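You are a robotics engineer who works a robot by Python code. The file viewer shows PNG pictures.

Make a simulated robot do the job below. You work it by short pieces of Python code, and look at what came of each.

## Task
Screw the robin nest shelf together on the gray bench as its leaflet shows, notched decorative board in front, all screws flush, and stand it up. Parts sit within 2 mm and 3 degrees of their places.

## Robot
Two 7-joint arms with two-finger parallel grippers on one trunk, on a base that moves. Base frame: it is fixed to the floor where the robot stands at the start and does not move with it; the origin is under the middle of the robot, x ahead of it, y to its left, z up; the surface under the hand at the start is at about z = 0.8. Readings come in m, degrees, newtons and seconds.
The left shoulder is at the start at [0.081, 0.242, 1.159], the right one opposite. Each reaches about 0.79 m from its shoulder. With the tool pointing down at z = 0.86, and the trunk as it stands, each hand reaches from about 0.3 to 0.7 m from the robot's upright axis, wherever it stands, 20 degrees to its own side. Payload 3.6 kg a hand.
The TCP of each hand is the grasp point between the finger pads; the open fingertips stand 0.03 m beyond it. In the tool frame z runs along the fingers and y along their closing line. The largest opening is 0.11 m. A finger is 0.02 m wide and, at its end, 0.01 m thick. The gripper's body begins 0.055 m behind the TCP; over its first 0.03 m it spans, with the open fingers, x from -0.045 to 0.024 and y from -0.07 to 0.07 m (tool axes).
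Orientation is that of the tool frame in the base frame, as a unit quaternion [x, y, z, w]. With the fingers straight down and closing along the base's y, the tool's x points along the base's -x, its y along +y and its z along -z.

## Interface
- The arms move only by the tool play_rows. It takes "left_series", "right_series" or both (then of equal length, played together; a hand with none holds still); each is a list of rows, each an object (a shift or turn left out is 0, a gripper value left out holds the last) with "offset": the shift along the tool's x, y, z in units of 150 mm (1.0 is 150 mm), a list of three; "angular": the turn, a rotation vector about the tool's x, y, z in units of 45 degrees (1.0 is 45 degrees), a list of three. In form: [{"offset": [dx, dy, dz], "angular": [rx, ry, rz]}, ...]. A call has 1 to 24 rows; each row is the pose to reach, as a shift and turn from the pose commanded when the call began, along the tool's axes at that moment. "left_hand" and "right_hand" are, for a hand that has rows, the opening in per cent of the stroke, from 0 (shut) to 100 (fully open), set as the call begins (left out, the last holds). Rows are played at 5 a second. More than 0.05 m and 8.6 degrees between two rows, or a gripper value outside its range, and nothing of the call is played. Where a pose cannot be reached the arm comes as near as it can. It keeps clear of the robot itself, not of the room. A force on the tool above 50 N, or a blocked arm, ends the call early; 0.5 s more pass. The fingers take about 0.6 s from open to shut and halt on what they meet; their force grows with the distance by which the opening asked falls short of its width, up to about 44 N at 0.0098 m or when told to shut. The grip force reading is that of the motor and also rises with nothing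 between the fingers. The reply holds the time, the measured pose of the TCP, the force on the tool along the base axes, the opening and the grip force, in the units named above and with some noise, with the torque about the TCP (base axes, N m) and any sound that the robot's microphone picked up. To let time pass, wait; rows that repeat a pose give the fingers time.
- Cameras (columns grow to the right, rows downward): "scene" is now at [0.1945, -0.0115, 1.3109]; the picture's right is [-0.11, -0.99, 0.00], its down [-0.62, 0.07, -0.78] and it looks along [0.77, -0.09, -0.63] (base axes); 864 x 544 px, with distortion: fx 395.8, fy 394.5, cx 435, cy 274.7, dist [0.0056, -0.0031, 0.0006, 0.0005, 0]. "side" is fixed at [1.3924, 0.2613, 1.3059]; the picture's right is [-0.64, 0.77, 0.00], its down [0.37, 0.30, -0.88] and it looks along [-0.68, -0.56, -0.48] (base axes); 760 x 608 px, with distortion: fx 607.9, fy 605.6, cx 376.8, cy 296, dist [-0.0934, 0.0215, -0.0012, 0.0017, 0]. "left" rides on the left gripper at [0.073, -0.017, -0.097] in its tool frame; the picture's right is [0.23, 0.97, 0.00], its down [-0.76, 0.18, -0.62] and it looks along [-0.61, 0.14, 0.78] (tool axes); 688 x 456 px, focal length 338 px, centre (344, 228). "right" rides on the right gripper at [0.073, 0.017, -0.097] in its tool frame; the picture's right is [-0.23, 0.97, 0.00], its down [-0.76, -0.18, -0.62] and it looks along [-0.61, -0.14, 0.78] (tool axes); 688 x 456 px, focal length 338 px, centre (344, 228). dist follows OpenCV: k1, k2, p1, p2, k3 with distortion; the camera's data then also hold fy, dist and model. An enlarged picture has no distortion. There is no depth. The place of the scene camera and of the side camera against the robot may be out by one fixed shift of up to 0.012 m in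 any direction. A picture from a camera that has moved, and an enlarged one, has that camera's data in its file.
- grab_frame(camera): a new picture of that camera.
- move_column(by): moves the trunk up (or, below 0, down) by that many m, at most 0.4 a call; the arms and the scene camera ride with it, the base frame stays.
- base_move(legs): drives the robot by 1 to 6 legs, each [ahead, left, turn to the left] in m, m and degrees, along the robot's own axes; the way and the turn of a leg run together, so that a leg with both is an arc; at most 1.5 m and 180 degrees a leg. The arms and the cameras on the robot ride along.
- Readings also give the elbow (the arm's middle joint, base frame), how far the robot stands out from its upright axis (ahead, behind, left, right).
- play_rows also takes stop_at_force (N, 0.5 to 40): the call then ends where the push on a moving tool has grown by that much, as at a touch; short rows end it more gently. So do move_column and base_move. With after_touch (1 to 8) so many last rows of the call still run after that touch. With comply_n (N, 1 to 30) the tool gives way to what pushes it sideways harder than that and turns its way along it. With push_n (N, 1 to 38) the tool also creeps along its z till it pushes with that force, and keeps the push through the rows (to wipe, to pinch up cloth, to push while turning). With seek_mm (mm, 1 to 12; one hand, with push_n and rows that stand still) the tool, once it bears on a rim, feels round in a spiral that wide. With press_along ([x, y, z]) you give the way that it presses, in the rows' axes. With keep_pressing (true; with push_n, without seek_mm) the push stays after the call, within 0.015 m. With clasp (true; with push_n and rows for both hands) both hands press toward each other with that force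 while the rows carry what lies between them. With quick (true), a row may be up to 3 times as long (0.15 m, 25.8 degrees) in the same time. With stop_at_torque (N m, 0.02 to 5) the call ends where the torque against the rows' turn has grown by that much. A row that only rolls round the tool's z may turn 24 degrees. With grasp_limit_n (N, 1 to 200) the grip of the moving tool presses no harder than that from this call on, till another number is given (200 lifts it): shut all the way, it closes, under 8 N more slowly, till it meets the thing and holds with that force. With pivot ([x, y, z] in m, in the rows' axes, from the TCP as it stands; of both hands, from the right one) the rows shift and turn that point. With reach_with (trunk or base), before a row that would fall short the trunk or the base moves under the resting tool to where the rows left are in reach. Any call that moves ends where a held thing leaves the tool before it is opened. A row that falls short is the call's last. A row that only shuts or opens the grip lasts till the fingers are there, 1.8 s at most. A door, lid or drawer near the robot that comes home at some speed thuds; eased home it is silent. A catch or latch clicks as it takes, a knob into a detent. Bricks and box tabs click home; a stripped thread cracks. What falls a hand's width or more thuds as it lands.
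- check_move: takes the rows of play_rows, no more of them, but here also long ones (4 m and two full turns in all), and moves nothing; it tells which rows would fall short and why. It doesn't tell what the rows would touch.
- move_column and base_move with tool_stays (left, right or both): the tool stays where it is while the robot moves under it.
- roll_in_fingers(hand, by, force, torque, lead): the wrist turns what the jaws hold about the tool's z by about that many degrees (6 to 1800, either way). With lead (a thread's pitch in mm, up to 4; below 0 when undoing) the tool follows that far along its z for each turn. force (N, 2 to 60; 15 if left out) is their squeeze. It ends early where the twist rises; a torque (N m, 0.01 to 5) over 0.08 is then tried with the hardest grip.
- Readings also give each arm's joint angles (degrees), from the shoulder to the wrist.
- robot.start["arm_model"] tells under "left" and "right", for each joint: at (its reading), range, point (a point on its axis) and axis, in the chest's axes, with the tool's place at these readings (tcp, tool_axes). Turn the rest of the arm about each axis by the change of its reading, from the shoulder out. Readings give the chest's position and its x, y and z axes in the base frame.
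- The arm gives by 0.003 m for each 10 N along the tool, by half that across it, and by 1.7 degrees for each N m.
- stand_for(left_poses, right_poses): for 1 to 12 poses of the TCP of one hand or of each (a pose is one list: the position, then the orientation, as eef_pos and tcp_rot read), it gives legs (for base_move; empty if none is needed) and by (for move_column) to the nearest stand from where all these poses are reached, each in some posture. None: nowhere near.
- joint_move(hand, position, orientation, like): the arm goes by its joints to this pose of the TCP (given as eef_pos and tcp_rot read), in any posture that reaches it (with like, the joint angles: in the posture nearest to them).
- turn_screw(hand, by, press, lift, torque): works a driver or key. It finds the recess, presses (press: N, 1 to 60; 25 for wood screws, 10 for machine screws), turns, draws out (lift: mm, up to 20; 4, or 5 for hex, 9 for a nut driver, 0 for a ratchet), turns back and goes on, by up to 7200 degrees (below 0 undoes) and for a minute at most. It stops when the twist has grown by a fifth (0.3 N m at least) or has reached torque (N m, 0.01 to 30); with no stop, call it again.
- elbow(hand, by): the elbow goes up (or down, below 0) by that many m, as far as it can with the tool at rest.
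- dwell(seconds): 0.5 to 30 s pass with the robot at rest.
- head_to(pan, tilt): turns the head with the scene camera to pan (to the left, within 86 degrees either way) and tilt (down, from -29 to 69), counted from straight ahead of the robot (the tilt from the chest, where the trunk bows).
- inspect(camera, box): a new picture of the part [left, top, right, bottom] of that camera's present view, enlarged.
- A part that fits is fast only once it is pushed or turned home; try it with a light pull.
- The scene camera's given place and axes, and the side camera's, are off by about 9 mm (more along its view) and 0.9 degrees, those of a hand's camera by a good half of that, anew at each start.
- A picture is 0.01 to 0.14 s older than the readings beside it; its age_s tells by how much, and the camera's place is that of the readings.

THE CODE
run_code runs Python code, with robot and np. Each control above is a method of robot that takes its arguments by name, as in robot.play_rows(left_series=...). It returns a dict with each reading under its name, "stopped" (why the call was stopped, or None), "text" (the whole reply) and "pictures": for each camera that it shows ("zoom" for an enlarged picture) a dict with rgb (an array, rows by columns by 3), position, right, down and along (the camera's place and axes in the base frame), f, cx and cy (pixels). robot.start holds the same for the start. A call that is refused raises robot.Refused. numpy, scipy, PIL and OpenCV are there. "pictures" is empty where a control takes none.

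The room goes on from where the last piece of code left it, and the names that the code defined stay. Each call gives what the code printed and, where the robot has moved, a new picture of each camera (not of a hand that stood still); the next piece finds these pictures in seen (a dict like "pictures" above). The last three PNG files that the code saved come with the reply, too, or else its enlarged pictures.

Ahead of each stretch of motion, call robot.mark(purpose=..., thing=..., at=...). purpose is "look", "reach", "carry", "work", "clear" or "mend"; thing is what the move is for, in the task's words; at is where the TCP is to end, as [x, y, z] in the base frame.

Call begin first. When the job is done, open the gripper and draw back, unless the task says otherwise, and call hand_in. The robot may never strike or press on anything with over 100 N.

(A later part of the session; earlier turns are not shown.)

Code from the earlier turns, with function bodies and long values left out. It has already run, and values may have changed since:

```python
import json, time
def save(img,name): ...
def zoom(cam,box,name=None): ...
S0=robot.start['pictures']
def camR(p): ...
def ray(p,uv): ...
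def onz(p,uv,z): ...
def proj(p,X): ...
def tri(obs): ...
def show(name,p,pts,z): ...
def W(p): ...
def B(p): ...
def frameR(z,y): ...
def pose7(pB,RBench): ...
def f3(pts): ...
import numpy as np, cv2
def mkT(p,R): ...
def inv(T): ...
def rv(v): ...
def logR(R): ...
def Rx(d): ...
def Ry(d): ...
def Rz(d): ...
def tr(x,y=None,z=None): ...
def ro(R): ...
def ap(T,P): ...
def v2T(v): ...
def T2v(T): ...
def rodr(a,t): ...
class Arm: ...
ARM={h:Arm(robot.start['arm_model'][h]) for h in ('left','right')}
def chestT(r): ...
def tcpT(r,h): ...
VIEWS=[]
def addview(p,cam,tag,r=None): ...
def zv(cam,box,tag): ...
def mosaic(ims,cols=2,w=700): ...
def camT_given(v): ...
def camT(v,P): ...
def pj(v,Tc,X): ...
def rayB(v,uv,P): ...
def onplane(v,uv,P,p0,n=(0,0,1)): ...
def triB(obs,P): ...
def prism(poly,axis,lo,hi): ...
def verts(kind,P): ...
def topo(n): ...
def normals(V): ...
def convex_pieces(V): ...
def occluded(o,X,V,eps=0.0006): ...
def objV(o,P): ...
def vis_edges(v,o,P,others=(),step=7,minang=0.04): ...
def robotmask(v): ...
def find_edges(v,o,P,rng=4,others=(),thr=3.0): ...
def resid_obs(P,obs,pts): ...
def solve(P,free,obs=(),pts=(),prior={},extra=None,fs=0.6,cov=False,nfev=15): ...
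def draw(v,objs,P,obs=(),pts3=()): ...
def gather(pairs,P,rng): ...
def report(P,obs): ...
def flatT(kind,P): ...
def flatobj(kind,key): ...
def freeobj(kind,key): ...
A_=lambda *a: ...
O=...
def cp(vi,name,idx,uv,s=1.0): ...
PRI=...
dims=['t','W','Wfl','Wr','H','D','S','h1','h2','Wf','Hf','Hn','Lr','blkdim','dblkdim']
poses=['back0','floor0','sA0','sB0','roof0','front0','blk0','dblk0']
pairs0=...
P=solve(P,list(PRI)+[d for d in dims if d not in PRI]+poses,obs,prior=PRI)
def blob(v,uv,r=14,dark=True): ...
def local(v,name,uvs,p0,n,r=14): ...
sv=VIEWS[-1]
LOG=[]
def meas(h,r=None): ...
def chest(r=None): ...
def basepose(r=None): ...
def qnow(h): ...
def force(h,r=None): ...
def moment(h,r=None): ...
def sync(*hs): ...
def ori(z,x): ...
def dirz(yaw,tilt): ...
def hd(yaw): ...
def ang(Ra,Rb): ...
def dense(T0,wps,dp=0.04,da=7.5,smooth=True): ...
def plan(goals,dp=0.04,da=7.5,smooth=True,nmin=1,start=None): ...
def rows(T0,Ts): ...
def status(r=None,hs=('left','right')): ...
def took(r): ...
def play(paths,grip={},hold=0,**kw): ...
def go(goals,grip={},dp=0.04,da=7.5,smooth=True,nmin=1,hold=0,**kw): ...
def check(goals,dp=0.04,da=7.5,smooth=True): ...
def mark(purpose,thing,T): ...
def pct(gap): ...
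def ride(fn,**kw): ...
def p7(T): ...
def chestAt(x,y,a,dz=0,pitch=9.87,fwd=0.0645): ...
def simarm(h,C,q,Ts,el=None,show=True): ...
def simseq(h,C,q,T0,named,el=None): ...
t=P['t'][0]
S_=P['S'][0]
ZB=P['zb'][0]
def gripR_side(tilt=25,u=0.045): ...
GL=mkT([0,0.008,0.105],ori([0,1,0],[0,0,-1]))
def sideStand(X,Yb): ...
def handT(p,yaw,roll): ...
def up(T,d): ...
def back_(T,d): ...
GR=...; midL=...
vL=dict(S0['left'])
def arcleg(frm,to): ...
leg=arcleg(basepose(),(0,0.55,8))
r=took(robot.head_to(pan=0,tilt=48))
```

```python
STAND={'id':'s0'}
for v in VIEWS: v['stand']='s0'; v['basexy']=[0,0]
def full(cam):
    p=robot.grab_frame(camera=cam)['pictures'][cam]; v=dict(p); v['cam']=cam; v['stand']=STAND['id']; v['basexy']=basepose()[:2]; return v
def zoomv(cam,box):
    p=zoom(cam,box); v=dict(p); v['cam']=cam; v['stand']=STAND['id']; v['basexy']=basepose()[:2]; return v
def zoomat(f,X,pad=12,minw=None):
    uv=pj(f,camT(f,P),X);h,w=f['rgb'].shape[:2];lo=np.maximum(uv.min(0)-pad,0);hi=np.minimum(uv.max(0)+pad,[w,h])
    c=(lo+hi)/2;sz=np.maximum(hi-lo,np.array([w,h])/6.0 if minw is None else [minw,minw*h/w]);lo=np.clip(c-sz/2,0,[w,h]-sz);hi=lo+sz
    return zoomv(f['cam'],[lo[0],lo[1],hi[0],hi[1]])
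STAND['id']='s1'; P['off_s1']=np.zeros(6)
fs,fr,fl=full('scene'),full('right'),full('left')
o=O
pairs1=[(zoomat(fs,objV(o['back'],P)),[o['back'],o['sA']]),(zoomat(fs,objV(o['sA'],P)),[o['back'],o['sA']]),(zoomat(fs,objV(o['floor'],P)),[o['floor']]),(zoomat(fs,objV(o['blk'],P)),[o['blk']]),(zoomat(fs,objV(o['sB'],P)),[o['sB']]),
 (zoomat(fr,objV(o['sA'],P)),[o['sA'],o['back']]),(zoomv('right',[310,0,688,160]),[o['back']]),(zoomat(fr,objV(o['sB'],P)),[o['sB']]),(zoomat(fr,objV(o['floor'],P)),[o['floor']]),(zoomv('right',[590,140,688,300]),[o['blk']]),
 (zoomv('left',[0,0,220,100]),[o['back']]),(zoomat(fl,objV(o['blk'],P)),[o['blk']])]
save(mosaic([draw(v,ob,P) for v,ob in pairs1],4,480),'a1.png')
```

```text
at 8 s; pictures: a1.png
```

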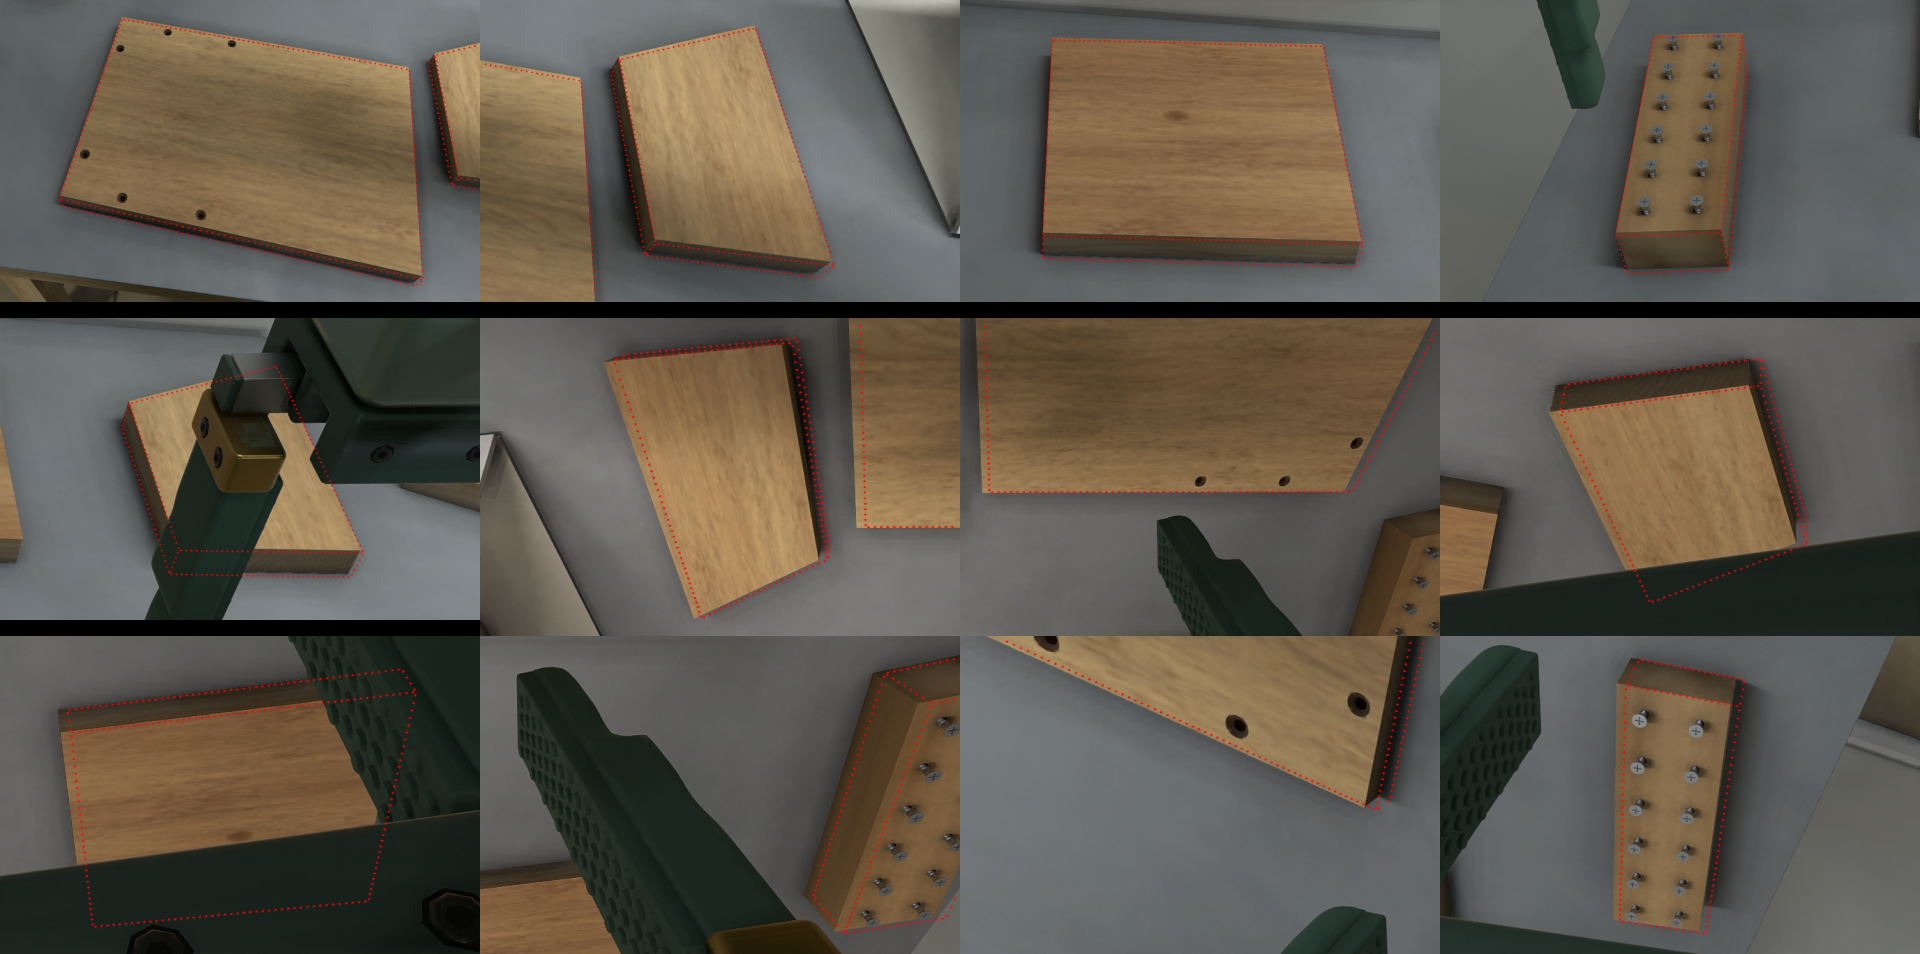

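```python
PRI['off_s1']=(np.zeros(6),A_(.004,.004,.0005,.0005,.0005,.006))
pairs1=[p for i,p in enumerate(pairs1) if i!=4]
obs0=gather(pairs0,P,3)
free=list(PRI)+[d for d in dims if d not in PRI]+poses
for rng,fs_ in ((16,4),(7,1.5),(3,0.6)):
    obs1=gather(pairs1,P,rng); P,Sg=solve(P,free,obs0+obs1,prior=PRI,cov=True,fs=fs_,nfev=10); report(P,obs0+obs1)
for k in Sg: print(k,(P[k]*1000).round(2),(Sg[k]*1000).round(2))
```

```text
sc:226/0.59 si:478/0.36 si:485/0.29 si:627/0.21 si:250/0.17 si:250/0.16 ri:332/0.51 ri:291/0.50 ri:207/0.18 le:177/0.44 sc:447/0.22 sc:360/0.25 sc:183/0.39 sc:374/0.21 sc:371/0.19 sc:292/0.23 sc:255/0.59 ri:299/0.43 ri:131/0.44 ri:207/0.44 ri:124/0.23 ri:128/0.40 le:120/3.73 le:163/0.52
sc:226/0.15 si:478/0.23 si:485/0.17 si:627/0.17 si:250/0.06 si:250/0.11 ri:332/0.18 ri:291/0.24 ri:207/0.25 le:177/0.37 sc:447/0.17 sc:360/0.10 sc:183/0.26 sc:373/0.11 sc:372/0.19 sc:291/0.14 sc:254/0.18 ri:307/0.21 ri:134/0.18 ri:206/0.27 ri:127/0.18 ri:169/0.18 le:102/0.59 le:165/0.25
sc:226/0.13 si:478/0.25 si:485/0.15 si:627/0.17 si:250/0.09 si:250/0.10 ri:332/0.15 ri:291/0.21 ri:207/0.22 le:177/0.35 sc:447/0.18 sc:360/0.10 sc:183/0.21 sc:373/0.08 sc:372/0.16 sc:292/0.10 sc:253/0.07 ri:307/0.11 ri:133/0.14 ri:203/0.14 ri:126/0.16 ri:169/0.21 le:130/0.29 le:167/0.22
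cam_scene [-2.11  0.4   3.43 -4.52 21.98 14.55] [0.34 2.76 2.27 0.27 1.35 1.2 ]
cam_side [-16.42  -3.3    4.67   4.34   4.42  -8.46] [2.28 2.   1.86 0.18 1.57 0.85]
scene_shift [ 5.27  6.81 -1.02] [0.44 0.69 3.63]
cam_left [ 4.58  2.07 -1.9  -5.65  3.29  7.84] [0.9  1.51 1.7  0.83 1.36 1.33]
cam_right [  3.83  -6.65 -12.93   2.35 -11.34   7.16] [0.81 1.39 1.7  0.3  1.2  1.33]
zb [803.85] [2.21]
blkdim [180.2   60.06  33.87] [0.17 0.07 0.08]
dblkdim [ 70.   190.54  70.  ] [0.09 0.51 0.16]
off_s1 [ 1.58  0.41  1.41 -0.07  0.52 -0.31] [0.99 0.54 0.21 0.24 0.27 0.15]
t [17.2] [0.07]
W [185.44] [0.18]
Wfl [184.79] [0.18]
Wr [185.89] [0.29]
H [285.58] [0.28]
D [174.26] [0.17]
S [94.88] [0.1]
h1 [159.82] [0.16]
h2 [121.92] [0.13]
Wf [198.22] [0.26]
Hf [102.38] [0.13]
Hn [67.68] [0.14]
Lr [140.38] [0.15]
back0 [ 441.47  698.26 3052.37] [1.32 1.01 1.79]
floor0 [802.66 482.48  85.73] [1.14 1.39 1.82]
sA0 [405.04 284.69 -10.94] [0.68 0.78 1.83]
sB0 [724.07 301.41 102.09] [0.88 1.22 1.82]
roof0 [  762.62  -113.21 -1580.14] [0.8  1.27 1.86]
front0 [ 762.31  165.8  1200.18] [0.8  1.26 1.88]
blk0 [655.62 792.43 164.64] [1.53 1.31 1.8 ]
dblk0 [ 690.71 -119.64    2.14] [0.74 1.28 1.86]
at 8 s; pictures: none, as the robot has not moved
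```

```python
FZ={'r1':zoomv('right',[60,190,300,400]),'r2':zoomv('right',[440,140,660,340]),'l1':zoomv('left',[0,110,240,290]),'l2':zoomv('left',[420,170,640,370]),'r3':zoomv('right',[70,300,330,440]),'r4':zoomv('right',[380,280,640,420]),'l3':zoomv('left',[0,230,260,370]),'l4':zoomv('left',[400,290,660,430])}
def drawtool(v,h,Pp,lines):
    im=v['rgb'].copy();T=meas(h)
    for a,b in lines:
        for p in pj(v,camT(v,Pp),ap(T,np.linspace(a,b,25))): cv2.circle(im,(int(p[0]),int(p[1])),1,(255,0,0),-1)
    return im
P0=dict(P);P0['cam_left']=np.zeros(6);P0['cam_right']=np.zeros(6);P0['off_s1']=np.zeros(6)
lines=[([x,y,-.045],[x,y,.03]) for x in (-.01,.01) for y in (-.055,.055)]+[([-.01,y,.03],[.01,y,.03]) for y in (-.055,.055)]
save(mosaic([drawtool(FZ[k],'right' if k[0]=='r' else 'left',P0,lines) for k in ('r1','r2','l1','l2')],2,688),'a1.png')
save(mosaic([FZ[k]['rgb'] for k in ('r3','r4','l3','l4')],2,688),'a2.png')
for h in ('left','right'):
    f=full(h);print(h,T2v(inv(meas(h))@camT_given(f)))
```

```text
left [ 0.0729 -0.0163 -0.0972 -0.5688 -0.4478  1.2859]
right [ 0.0745  0.0168 -0.0951 -0.478  -0.605   1.7224]
at 8 s; pictures: a1.png, a2.png
```

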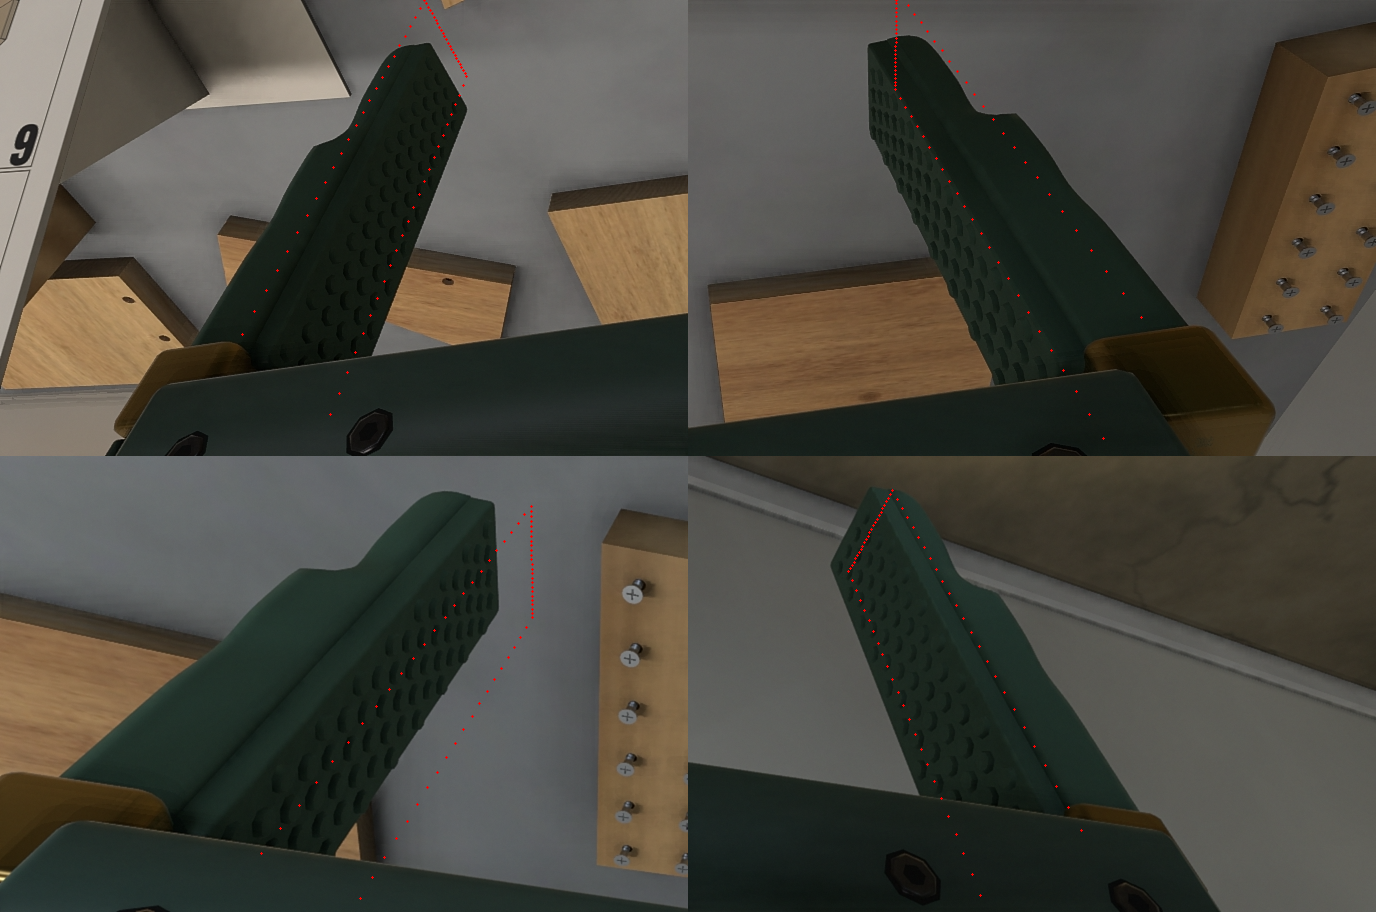

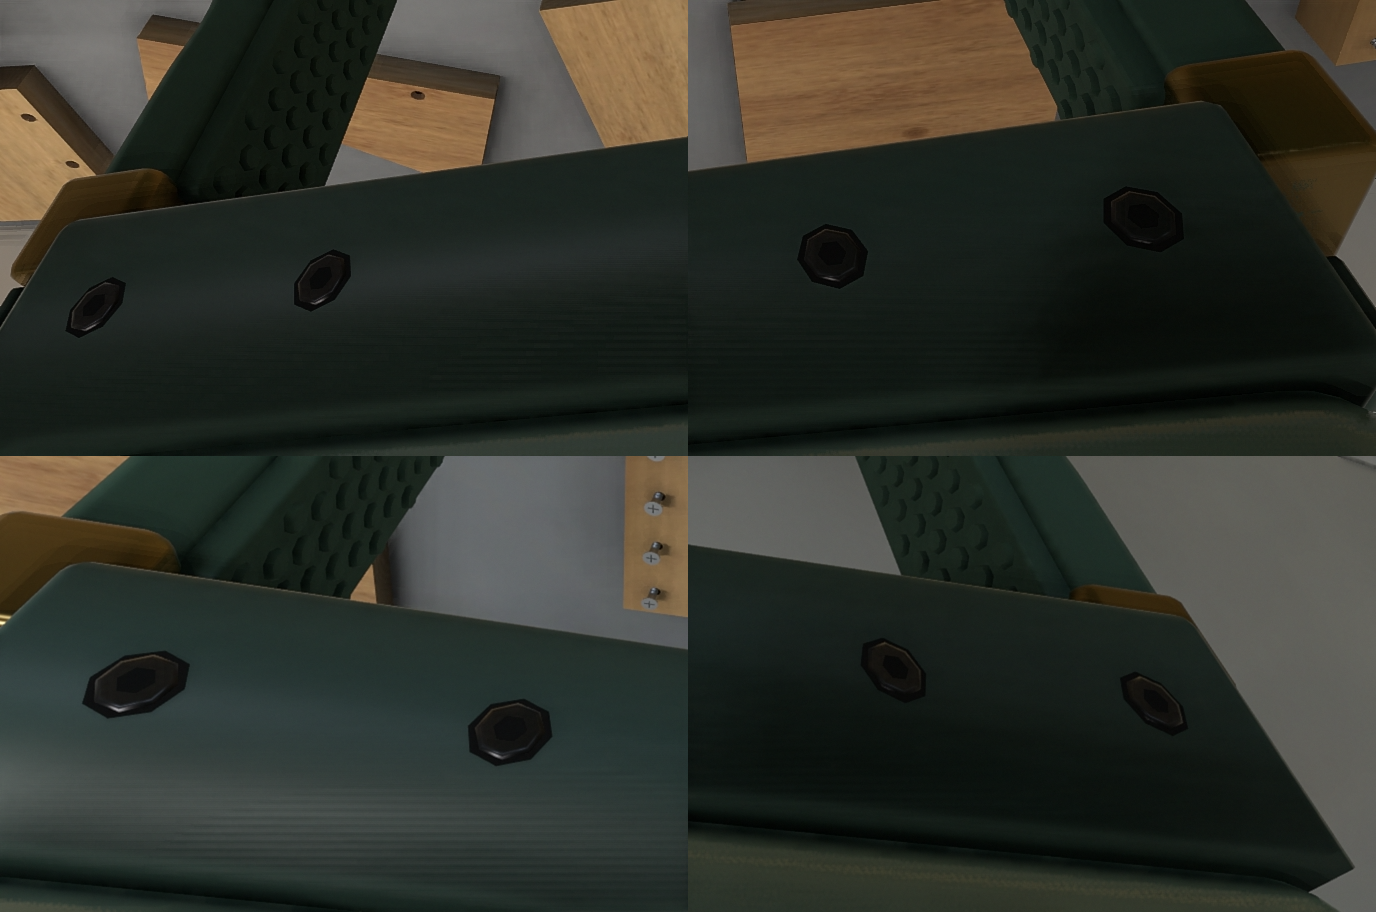

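```python
g=robot.grab_frame(camera='right'); print({k:v for k,v in g.items() if k!='pictures'})
for r_ in LOG: print(r_['time_s'],r_['left_eef_pos'],r_['left_tcp_rot'],r_['right_eef_pos'],r_['right_tcp_rot'],r_['chest position'],r_['robot x, y, heading'])
for h in ('left','right'):
    for p in (seen[h],robot.grab_frame(camera=h)['pictures'][h]): print(h,p['position'],p['right'],p['along'])
    for r_ in LOG+[robot.start]:
        F=chestT(r_)@ARM[h].fk(r_[h+'_joint angles'])[0]; print('  fk-read',T2v(inv(tcpT(r_,h))@F)*1000)
    print(T2v(inv(meas(h,robot.start))@camT_given(S0[h]))*1000,[T2v(inv(meas(h,r_))@camT_given(seen[h]))*1000 for r_ in LOG])
```

```text
{'stopped': None, 'text': 'taken', 'taken': ''}
6.2 [0.931, 0.123, 1.0451] [0.375, 0.927, -0.001, -0.001] [0.6173, -0.1019, 1.0425] [0.374, 0.927, 0.001, -0.001] [0.4848, 0.2967, 1.1622] [0.4407, 0.3387, -44.2]
7.9 [0.9306, 0.1229, 1.0453] [0.375, 0.927, -0.001, -0.001] [0.6168, -0.1021, 1.0425] [0.374, 0.927, 0.001, -0.001] [0.4843, 0.2965, 1.1622] [0.4405, 0.3387, -44.2]
left [0.8671 0.162  1.1426] [ 0.5118  0.859  -0.0004] [ 0.5339 -0.3185 -0.7832]
left [0.8671 0.162  1.1426] [ 0.5118  0.859  -0.0004] [ 0.5339 -0.3185 -0.7832]
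  fk-read [ 0.7687  0.7912 -1.6509 -2.8554 -0.9258 -0.959 ]
  fk-read [ 0.7327  0.6923 -1.5519 -3.1495 -1.0532 -0.9693]
  fk-read [ 1.2531  2.0368  0.2988 -0.8282  1.9637 -0.4537]
[  72.6067  -16.4     -96.7454 -566.0564 -448.8328 1286.6118] [array([  73.1509,  -16.6515,  -97.3763, -568.769 , -447.8248, 1285.9319]), array([  72.9327,  -16.301 ,  -97.1774, -568.769 , -447.8248, 1285.9319])]
right [ 0.5749 -0.0386  1.1378] [ 0.8392  0.5437 -0.0011] [ 0.3376 -0.5227 -0.7829]
right [ 0.5749 -0.0386  1.1378] [ 0.8392  0.5437 -0.0011] [ 0.3376 -0.5227 -0.7829]
  fk-read [ 1.0423  0.0042 -0.5157  0.8989 -2.4339  1.531 ]
  fk-read [ 1.0065  0.046  -0.496   0.6049 -2.5615  1.5203]
  fk-read [1.5023 1.0574 0.5771 1.5464 0.0419 0.2158]
[  73.       16.4918  -95.8672 -477.5045 -603.711  1722.1257] [array([  74.7039,   16.2596,  -95.0878, -477.9894, -605.0366, 1722.383 ]), array([  74.4826,   16.7506,  -95.0879, -477.9894, -605.0366, 1722.383 ])]
at 8 s; pictures: none, as the robot has not moved
```

```python
Mx=np.diag([1,-1,1]); Fl=np.diag([-1,1,1])
Rl=rv(A_(-.568,-.448,1.2862)); Rr=rv(A_(-.4778,-.6045,1.7223)); Rr2=Mx@Rl@Fl; print('mirror diff deg',ang(Rr,Rr2))
Rr=Rr@rv(logR(Rr.T@Rr2)/2); MN={'right':mkT([.073,.0166,-.0966],Rr),'left':mkT([.073,-.0166,-.0966],Mx@Rr@Fl)}; print(MN['right'], np.array([-.073,-.0166,.0966+.0])/1)
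scr={k:[blob(FZ[k],uv,r)[0] for uv,r in L] for k,L in {'r3':[((96,307),40),((322,280),42)],'r4':[((145,256),46),((455,218),52)],'l3':[((136,228),62),((510,276),52)],'l4':[((205,214),44),((466,247),44)]}.items()}
print(scr)
tips={'r1':(-1,(431,43),(467,108),(371,355)),'r2':(1,(180,43),(182,137),(309,380)),'l1':(-1,(494,46),(498,155),(333,399)),'l2':(1,(184,31),(143,110),(231,337))}
bed={'r3':[(80,221),(687,138)],'r4':[(0,170),(510,101)],'l3':[(85,106),(687,193)],'l4':[(0,89),(490,160)]}
def lined(v,Tc,a,b,q):
    u=pj(v,Tc,[a,b]);d=u[1]-u[0];d/=np.linalg.norm(d);return (np.array(q,float)-u[0])@np.array([-d[1],d[0]])
def fres(Q):
    R=[];g=Q['grip']
    for k,(sg,a,b,c) in tips.items():
        h='right' if k[0]=='r' else 'left';Tc=MN[h]@v2T(Q['cam_'+h]);y=sg*g[0]
        R+=list((pj(FZ[k],Tc,[[g[1],y,g[2]],[-g[1],y,g[2]]])-[a,b]).ravel()/2);R.append(lined(FZ[k],Tc,[-g[1],y,.03],[-g[1],y,-.03],c)/3)
    for k,uv in scr.items():
        h='right' if k[0]=='r' else 'left';Tc=MN[h]@v2T(Q['cam_'+h]);ys=[-g[6],-g[5]] if k[1]=='3' else [g[5],g[6]]
        R+=list((pj(FZ[k],Tc,[[g[3],y,g[4]] for y in ys])-uv).ravel()/1.0)
        R+=[lined(FZ[k],Tc,[g[7],-.04,g[8]],[g[7],.04,g[8]],q)/1.5 for q in bed[k]]
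    return np.array(R)
P['grip']=A_(.055,.0095,.03,.015,-.066,.025,.045,.015,-.057)
PRI['grip']=(P['grip'].copy(),A_(.0004,.001,.0004,.01,.01,.01,.01,.01,.003))
Q=dict(P);Q['cam_left']=np.zeros(6);Q['cam_right']=np.zeros(6)
Q,Sg=solve(Q,['grip','cam_left','cam_right'],prior=PRI,extra=fres,cov=True,nfev=50)
for k in Sg: print(k,(Q[k]*1000).round(2),(Sg[k]*1000).round(2))
print(fres(Q).round(1))
```

```text
mirror diff deg 0.17107400449036095
[[-0.2279 -0.7616 -0.6067  0.073 ]
 [ 0.9737 -0.1773 -0.1432  0.0166]
 [ 0.0015 -0.6233  0.782  -0.0966]
 [ 0.      0.      0.      1.    ]] [-0.073  -0.0166  0.0966]
{'r3': [array([ 95.3731, 306.8414]), array([321.8107, 279.8384])], 'r4': [array([144.2635, 255.7401]), array([456.0848, 230.9548])], 'l3': [array([136.4062, 227.4368]), array([509.4284, 275.589 ])], 'l4': [array([200.4571, 223.9275]), array([465.5476, 247.4757])]}
grip [ 54.98   9.65  29.88  23.14 -62.79  24.57  44.89  21.52 -52.99] [0.37 0.15 0.39 0.62 0.82 0.3  0.53 0.94 0.96]
cam_left [4.87 1.17 1.86 0.55 0.84 2.62] [0.25 0.53 1.02 3.29 1.84 0.97]
cam_right [ 2.75 -8.93 -6.8   3.8  -5.45 -3.87] [0.38 0.54 1.07 3.37 2.37 1.29]
[-0.8 -0.9  0.3  0.6 -0.1  1.1  1.3  0.6 -1.8 -0.7  0.4 -0.2  0.7  0.2  0.1  0.  -0.2  0.   0.1 -0.3 -0.5  0.2  0.9  1.2  3.   0.9 -0.1  4.8 -0.4 -5.9 -1.1
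 -2.4 -0.   1.  -0.7  1.7  1.5 -0.   1.7 -6.8 -1.1  4.  -0.2 -1.3]
at 8 s; pictures: none, as the robot has not moved
```

```python
scr['r4'][1]=A_(455.3,218.3); scr['l4'][0]=A_(205.5,214)
Q,Sg=solve(Q,['grip','cam_left','cam_right'],prior=PRI,extra=fres,cov=True,nfev=50)
for k in Sg: print(k,(Q[k]*1000).round(2),(Sg[k]*1000).round(2))
print(fres(Q).round(1))
def camT(v,P):
    T=camT_given(v)@v2T(P['cam_'+v['cam']])
    if v['cam']=='scene': T=tr(P['scene_shift'])@T
    k=v.get('shot')
    if k in P: T=T@v2T(P[k])
    return T
SHOTS={}
def tagshot(v):
    if v['cam']!='side':
        key=(v['cam'],)+tuple(np.round(np.r_[v['position'],v['along']],4)); k=SHOTS.setdefault(key,'shot%d_%s'%(len(SHOTS),v['cam'])); v['shot']=k
        if k not in P: P[k]=np.zeros(6)
        SPRI[k]=(np.zeros(6),A_(.0006,.0006,.0006,.0012,.0012,.0012))
    return v
SPRI={}
for v,_ in pairs0+pairs1: tagshot(v)
for k in ('grip','cam_left','cam_right'): P[k]=Q[k]
PRI.pop('off_s1',None); P.pop('off_s1',None)
PRI['cam_left']=PRI['cam_right']=(np.zeros(6),A_(.005,.005,.005,.006,.006,.006))
free=list(PRI)+list(SPRI)+[d for d in dims if d not in PRI]+poses
t0=time.time()
P,Sg=solve(P,free,obs0+obs1,prior={**PRI,**SPRI},extra=fres,cov=True,fs=4,nfev=10)
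P,Sg=solve(P,free,obs0+obs1,prior={**PRI,**SPRI},extra=fres,cov=True,fs=0.6,nfev=10); report(P,obs0+obs1); print(time.time()-t0)
for k in Sg: print(k,(P[k]*1000).round(2),(Sg[k]*1000).round(2))
```

```text
grip [ 54.96   9.64  29.89  23.31 -62.66  24.63  44.9   22.41 -53.69] [0.37 0.15 0.39 0.62 0.82 0.3  0.53 0.94 0.97]
cam_left [ 4.68  1.09  1.92 -0.24  2.91  4.35] [0.25 0.53 1.02 3.29 1.84 0.97]
cam_right [ 2.84 -8.79 -6.83  5.08 -5.32  0.87] [0.38 0.54 1.07 3.37 2.38 1.28]
[-1.1 -0.1  0.2  1.3  0.3  0.3  0.8  0.1 -2.3 -0.4 -0.3 -0.1  0.1  0.3  0.1 -0.4 -0.5 -0.4 -0.3 -0.3 -0.3  0.2  0.3 -0.   0.7  0.6  0.4 -0.3 -0.3  0.  -0.9
 -0.5  0.3 -0.  -0.1 -0.1  0.4 -0.2 -0.4  0.   0.5  0.2  0.2 -0.2]
sc:226/0.09 si:478/0.22 si:485/0.15 si:627/0.17 si:250/0.09 si:250/0.10 ri:332/0.08 ri:291/0.05 ri:207/0.22 le:177/0.07 sc:447/0.13 sc:360/0.11 sc:183/0.23 sc:373/0.09 sc:372/0.16 sc:292/0.10 sc:253/0.06 ri:307/0.10 ri:133/0.12 ri:203/0.18 ri:126/0.12 ri:169/0.07 le:130/0.07 le:167/0.09
45.3737359046936
cam_scene [-3.46  4.51  6.61 -4.58 17.91  9.69] [1.08 2.54 2.3  0.76 0.97 0.92]
cam_side [-10.5    2.23   7.11   4.23  -1.38 -11.53] [0.86 0.88 0.76 0.19 0.73 0.41]
scene_shift [ 7.42  4.36 -1.07] [1.29 1.18 3.23]
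cam_left [4.28 1.27 1.24 0.76 6.07 4.33] [0.14 0.32 0.86 1.1  1.03 0.67]
cam_right [ 3.41 -8.92 -7.57  3.64 -8.25  1.85] [0.19 0.31 0.9  0.84 0.95 0.74]
zb [798.29] [0.9]
blkdim [179.97  59.99  33.83] [0.14 0.06 0.08]
dblkdim [ 69.91 190.32  69.92] [0.08 0.52 0.15]
grip [ 55.21   9.68  29.88  22.68 -62.66  25.1   45.72  21.95 -53.66] [0.3  0.15 0.39 0.43 0.71 0.21 0.38 0.86 0.9 ]
shot0_scene [-0.03  0.22 -0.08  0.08 -0.06 -0.01] [0.58 0.54 0.55 0.83 0.9  0.84]
shot1_right [-0.12 -0.09 -0.18  0.03 -0.68 -1.16] [0.4  0.4  0.36 0.85 0.78 0.67]
shot2_left [-0.02 -0.48  0.33  0.99  0.98  0.59] [0.44 0.47 0.37 0.97 0.91 0.78]
shot3_scene [ 0.02 -0.06  0.02 -0.15 -0.04  0.19] [0.5  0.48 0.49 0.76 0.77 0.74]
shot4_scene [-0.04 -0.09  0.11 -0.01  0.42 -0.01] [0.45 0.47 0.46 0.75 0.77 0.74]
shot5_right [ 0.58  0.88 -0.43 -0.75  0.38  0.58] [0.4  0.36 0.33 0.85 0.78 0.67]
shot6_left [ 0.24 -0.38  0.05 -0.95  0.56  1.01] [0.45 0.42 0.37 0.97 0.98 0.8 ]
t [17.21] [0.07]
W [185.13] [0.14]
Wfl [184.6] [0.15]
Wr [185.56] [0.27]
H [285.04] [0.21]
D [174.03] [0.13]
S [94.76] [0.07]
h1 [159.68] [0.13]
h2 [121.8] [0.1]
Wf [197.91] [0.22]
Hf [102.25] [0.12]
Hn [67.58] [0.14]
Lr [140.2] [0.13]
back0 [ 439.43  697.77 3059.03] [0.53 0.43 0.83]
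floor0 [801.65 484.67  92.22] [0.59 0.51 0.89]
sA0 [405.75 284.64  -4.62] [0.51 0.4  0.89]
sB0 [724.33 303.35 108.67] [0.58 0.48 0.94]
roof0 [  765.54  -110.31 -1573.63] [0.74 0.68 0.97]
front0 [ 763.42  168.23 1206.6 ] [0.63 0.54 0.99]
blk0 [652.76 793.23 170.89] [0.6  0.51 0.86]
dblk0 [ 693.78 -117.3     8.69] [0.73 0.85 0.97]
at 8 s; pictures: none, as the robot has not moved
```

```python
t=P['t'][0]; S_=P['S'][0]; ZB=P['zb'][0]
P['bench0']=A_(.296,.887,0.004); P['benchdim']=A_(.632,1.135)
vb1=tagshot(zoomv('scene',[170,140,420,500])); vb2=tagshot(zoomv('scene',[180,420,864,544]))
print(onplane(VIEWS[-4] if False else sv,[(106,563),(759,584),(536,196),(291,191)],P,ZB)); print(onplane(tagshot(fs),[(194,466),(344,160),(600,506),(850,530),(560,170),(600,192)],P,ZB))
HO=handT([0.50,0.60,1.0],150,-50)
GRA=gripR_side(15); pA=O['sA']['T'](P)@GRA
midR=mkT([0.47,0.37,0.99],ori([0,0,-1],[0,1,0])); midL=mkT([0.5,0.78,1.05],ori([0,0,-1],[0,1,0]))
sync()
check({'right':[midR,back_(pA,.06),pA,up(pA,.06),HO@GRA]})
check({'left':[midL,back_(HO@GL,.07),HO@GL,up(sideStand(.353,.905)@GL,.03),sideStand(.353,.905)@GL]})
check({'right':[midR,back_(pA,.06),pA,up(pA,.06),HO@GRA],'left':[midL,back_(HO@GL,.07),HO@GL]})
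```

```text
[[ 0.9286  0.8905  0.7983]
 [ 0.2977  0.8864  0.7983]
 [ 0.3022 -0.2511  0.7983]
 [ 0.9352 -0.2438  0.7983]]
[[0.2932 0.8772 0.7983]
 [0.9328 0.8822 0.7983]
 [0.3107 0.4211 0.7983]
 [0.3213 0.1634 0.7983]
 [0.9579 0.4097 0.7983]
 [0.8887 0.3356 0.7983]]
check(49 rows): right hand would fall short: row 13, 14, 15, 18, 19, 20, 21 (row 13: joint 3, 7 at its end (1 is at the shoulder); short by 0.015 m and 123.0 degrees; another posture of the arm reaches the last pose; with reach_with the robot looks for a place from which the rows are in reach)
check(49 rows): left hand would fall short: row 13, 14, 15, 16, 17, 18, 19 (row 13: joint 5, 7 at its end (1 is at the shoulder); short by 0.005 m and 89.0 degrees; another posture of the arm reaches the last pose; with reach_with the robot looks for a place from which the rows are in reach)
check(49 rows): left hand would fall short: row 19, 20, 21, 22, 23, 24 (row 19: joint 5, 7 at its end (1 is at the shoulder); short by 0.005 m and 93.0 degrees; another posture of the arm reaches the last pose; with reach_with the robot looks for a place from which the rows are in reach)
right hand would fall short: row 13, 14, 15, 18, 19, 20 (row 13: joint 3, 7 at its end (1 is at the shoulder); short by 0.015 m and 123.0 degrees; another posture of the arm reaches the last pose; with reach_with the robot looks for a place from which the rows are in reach)
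at 8 s; pictures: scene, side, 076_zoom.png, 077_zoom.png
```

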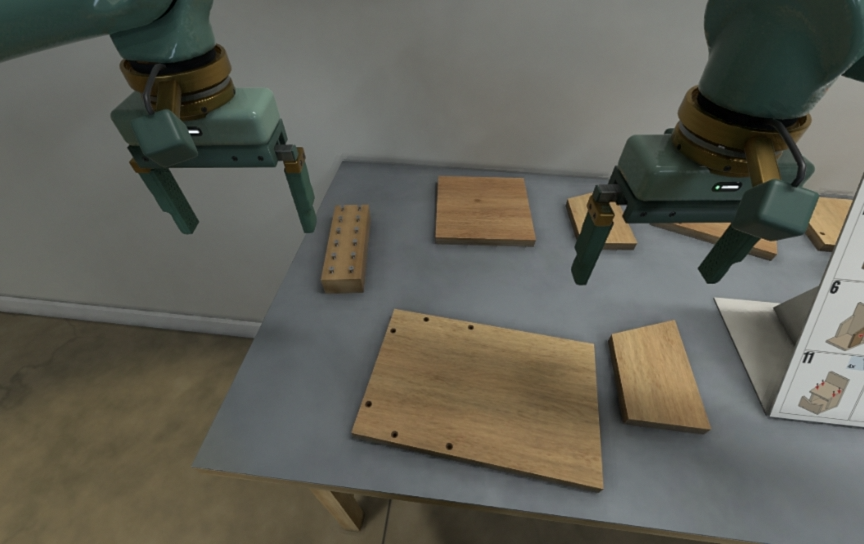

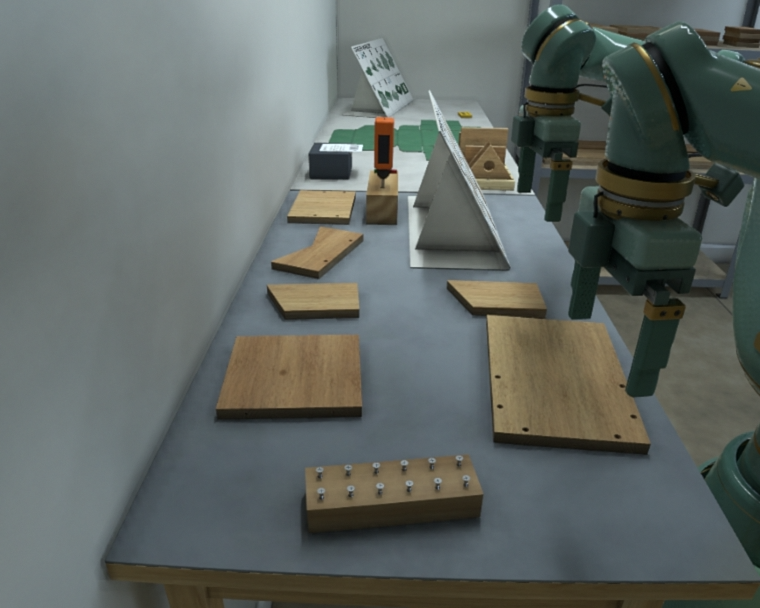

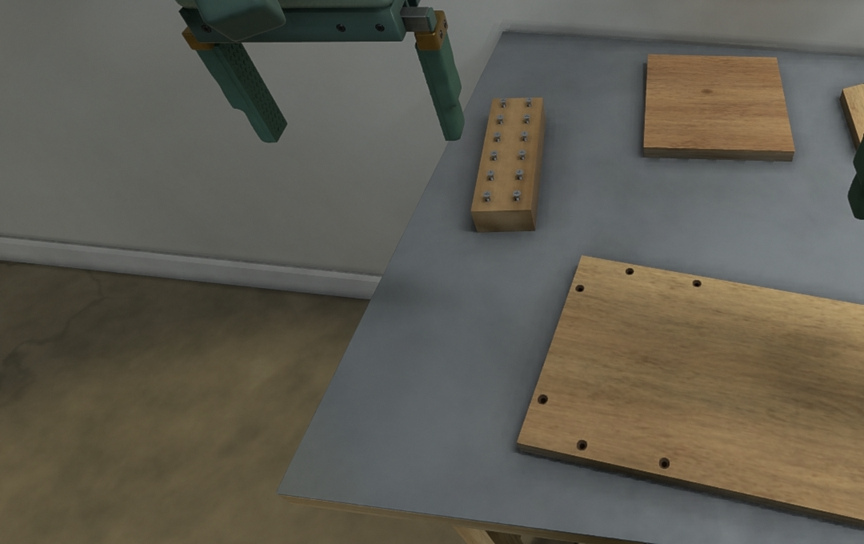

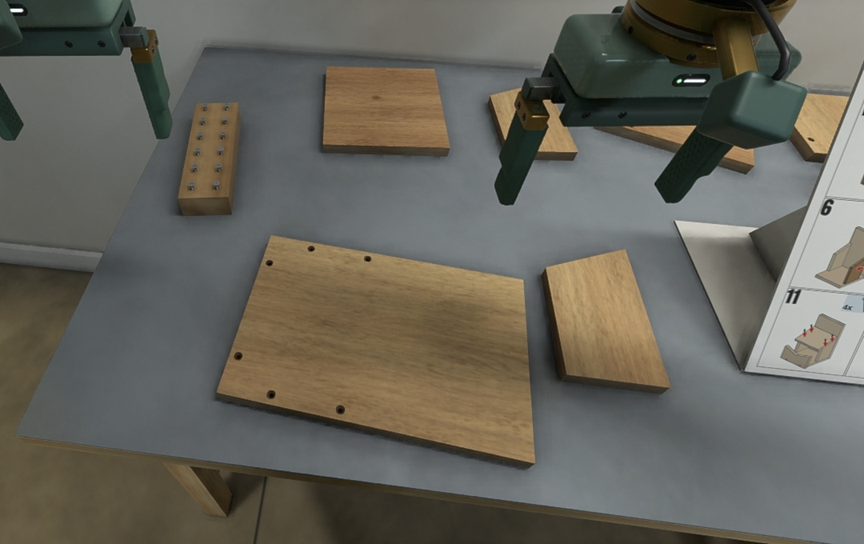

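```python
def rows(T0,Ts):
    out=[];prev=np.zeros(3)
    for T in Ts:
        d=inv(T0)@T;w=logR(d[:3,:3]);n=np.linalg.norm(w)
        if n>1e-6: w=min((w,w*(1-2*np.pi/n)),key=lambda x:np.linalg.norm(x-prev))
        prev=w;out.append({'offset':[float(x) for x in d[:3,3]/0.15],'angular':[float(x) for x in np.degrees(w)/45]})
    return out
print(onplane(vb1,[(281,493),(501,32),(380,279),(600,524)],P,ZB)); print(onplane(vb2,[(19,434),(300,478),(600,512),(864,539)],P,ZB))
vb3=zoomv('side',[560,520,760,608]); vb4=zoomv('side',[90,520,290,608]); vb5=zoomv('scene',[180,420,330,510]); vb6=zoomv('scene',[600,460,800,544])
O['bench']['edges']=[1,4,7,10]
save(mosaic([draw(tagshot(v),[O['bench']],P) for v in (vb3,vb4,vb5,vb6)],2,760),'a1.png')
check({'right':[midR,back_(pA,.06),pA,up(pA,.06),HO@GRA]})
check({'left':[midL,back_(HO@GL,.07),HO@GL,up(sideStand(.353,.905)@GL,.03),sideStand(.353,.905)@GL]})
```

```text
[[0.293  0.8765 0.7983]
 [0.9278 0.8882 0.7983]
 [0.4896 0.8832 0.7983]
 [0.3027 0.6323 0.7983]]
[[0.2937 0.8763 0.7983]
 [0.2909 0.6183 0.7983]
 [0.2976 0.3668 0.7983]
 [0.3053 0.1584 0.7983]]
check(49 rows): right hand would fall short: row 18, 19, 20, 21 (row 18: joint 4 at its end (1 is at the shoulder); short by 0.021 m and 15.0 degrees; another posture of the arm reaches the last pose; with reach_with the robot looks for a place from which the rows are in reach)
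check(49 rows): every row is in reach
at 8 s; pictures: scene, side, a1.png
```

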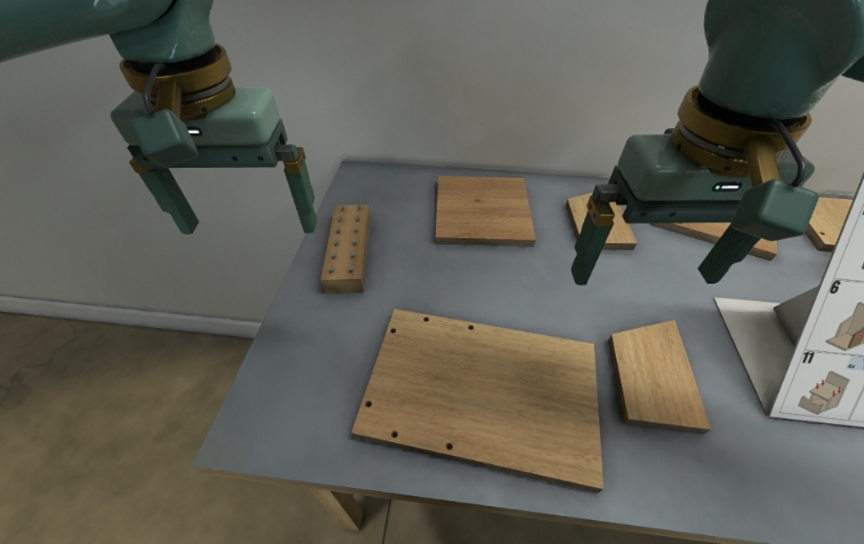

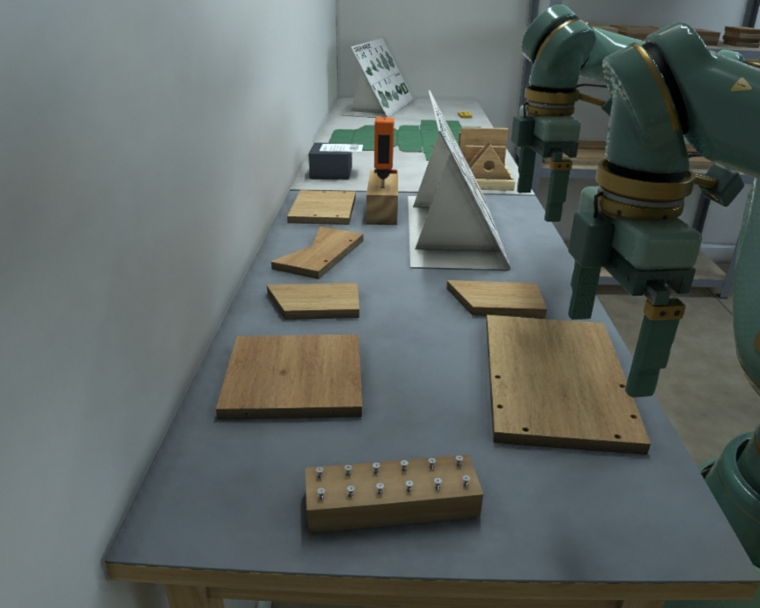

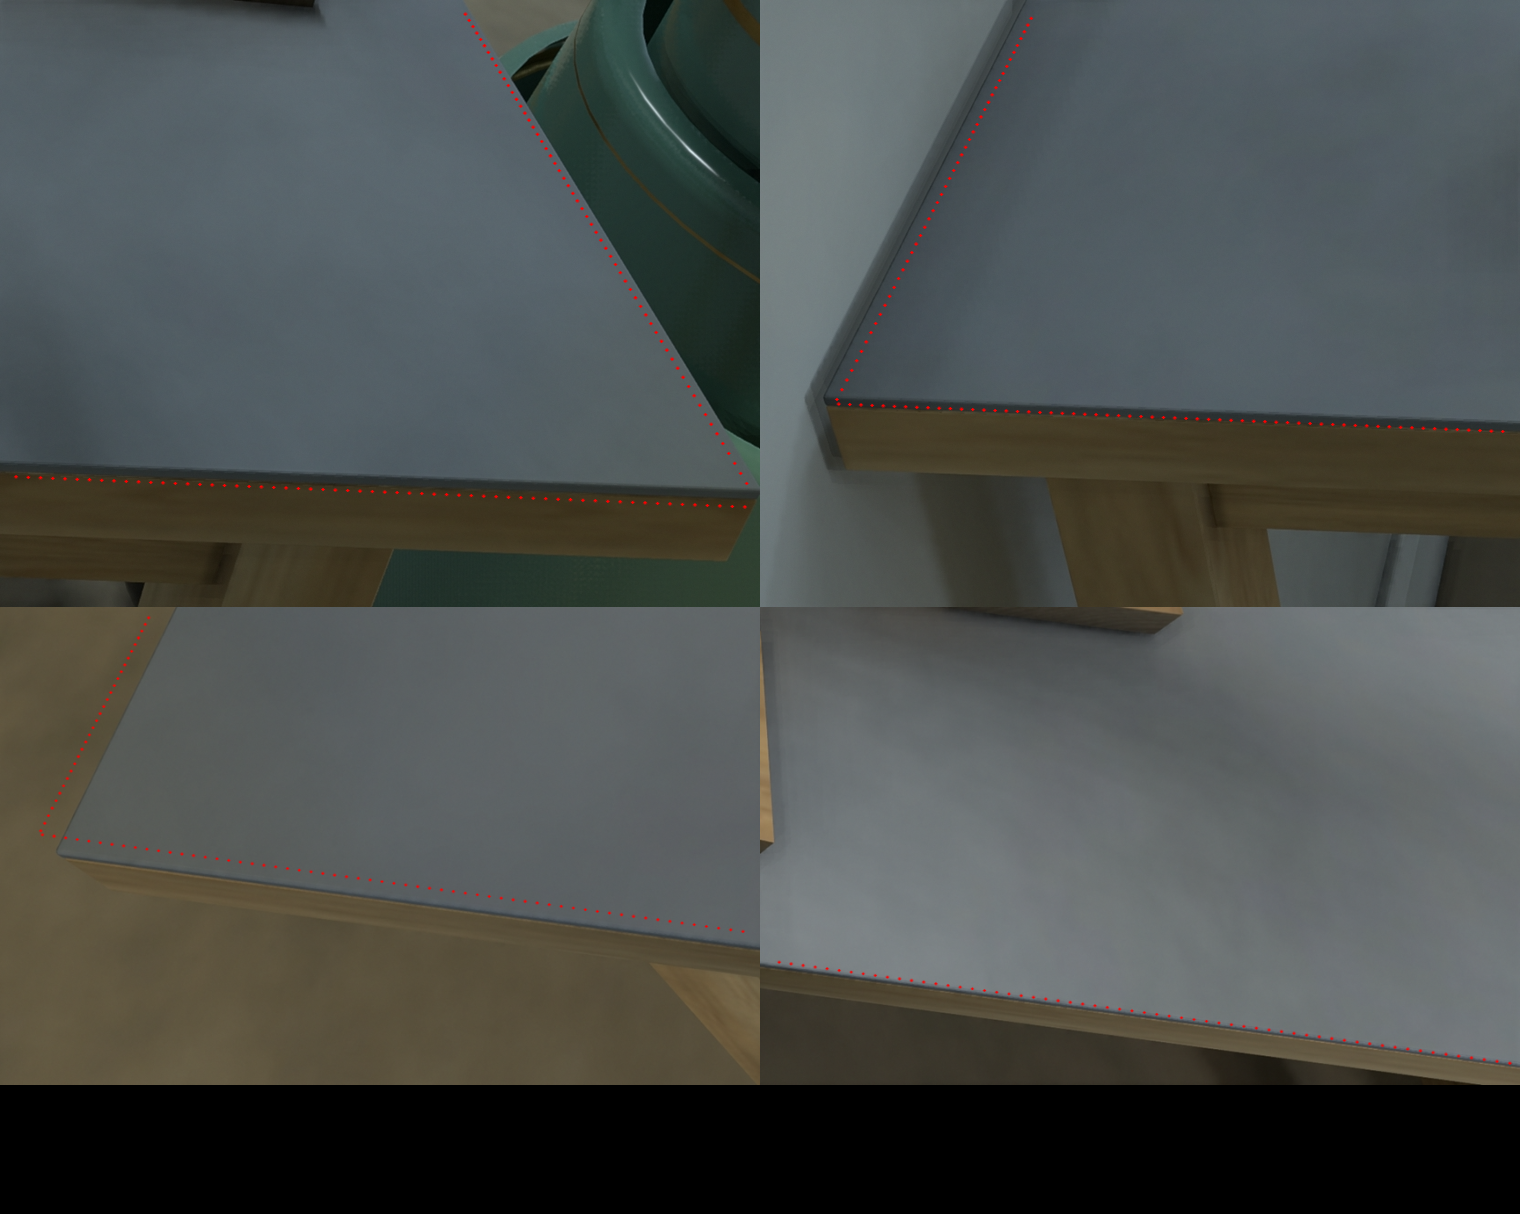

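```python
print(onplane(vb3,[(759,490),(0,462),(465,0)],P,ZB),onplane(vb4,[(64,397),(759,423)],P,ZB),onplane(vb5,[(57*864/760,244*864/760),(176*864/760,0),(863,338*864/760)],P,ZB),onplane(vb6,[(0,356*864/760),(863,458*864/760)],P,ZB))
def lerpT(A,Bm,f): return mkT(A[:3,3]+f*(Bm[:3,3]-A[:3,3]),A[:3,:3]@rv(f*logR(A[:3,:3].T@Bm[:3,:3])))
for dx in (0.04,0.07):
    mid=tr(dx,0.02,0)@lerpT(up(pA,.06),HO@GRA,0.45)
    check({'right':[midR,back_(pA,.05),pA,tr(dx/2,0,.05)@pA,mid,HO@GRA]})
```

```text
[[0.2938 0.882  0.7983]
 [0.4919 0.8837 0.7983]
 [0.294  0.6991 0.7983]] [[0.9315 0.8878 0.7983]
 [0.7472 0.8863 0.7983]] [[0.2931 0.881  0.7983]
 [0.3494 0.8818 0.7983]
 [0.2945 0.718  0.7983]] [[0.297  0.4236 0.7983]
 [0.2985 0.2239 0.7983]]
check(49 rows): every row is in reach
check(49 rows): every row is in reach
at 8 s; pictures: scene, side
```

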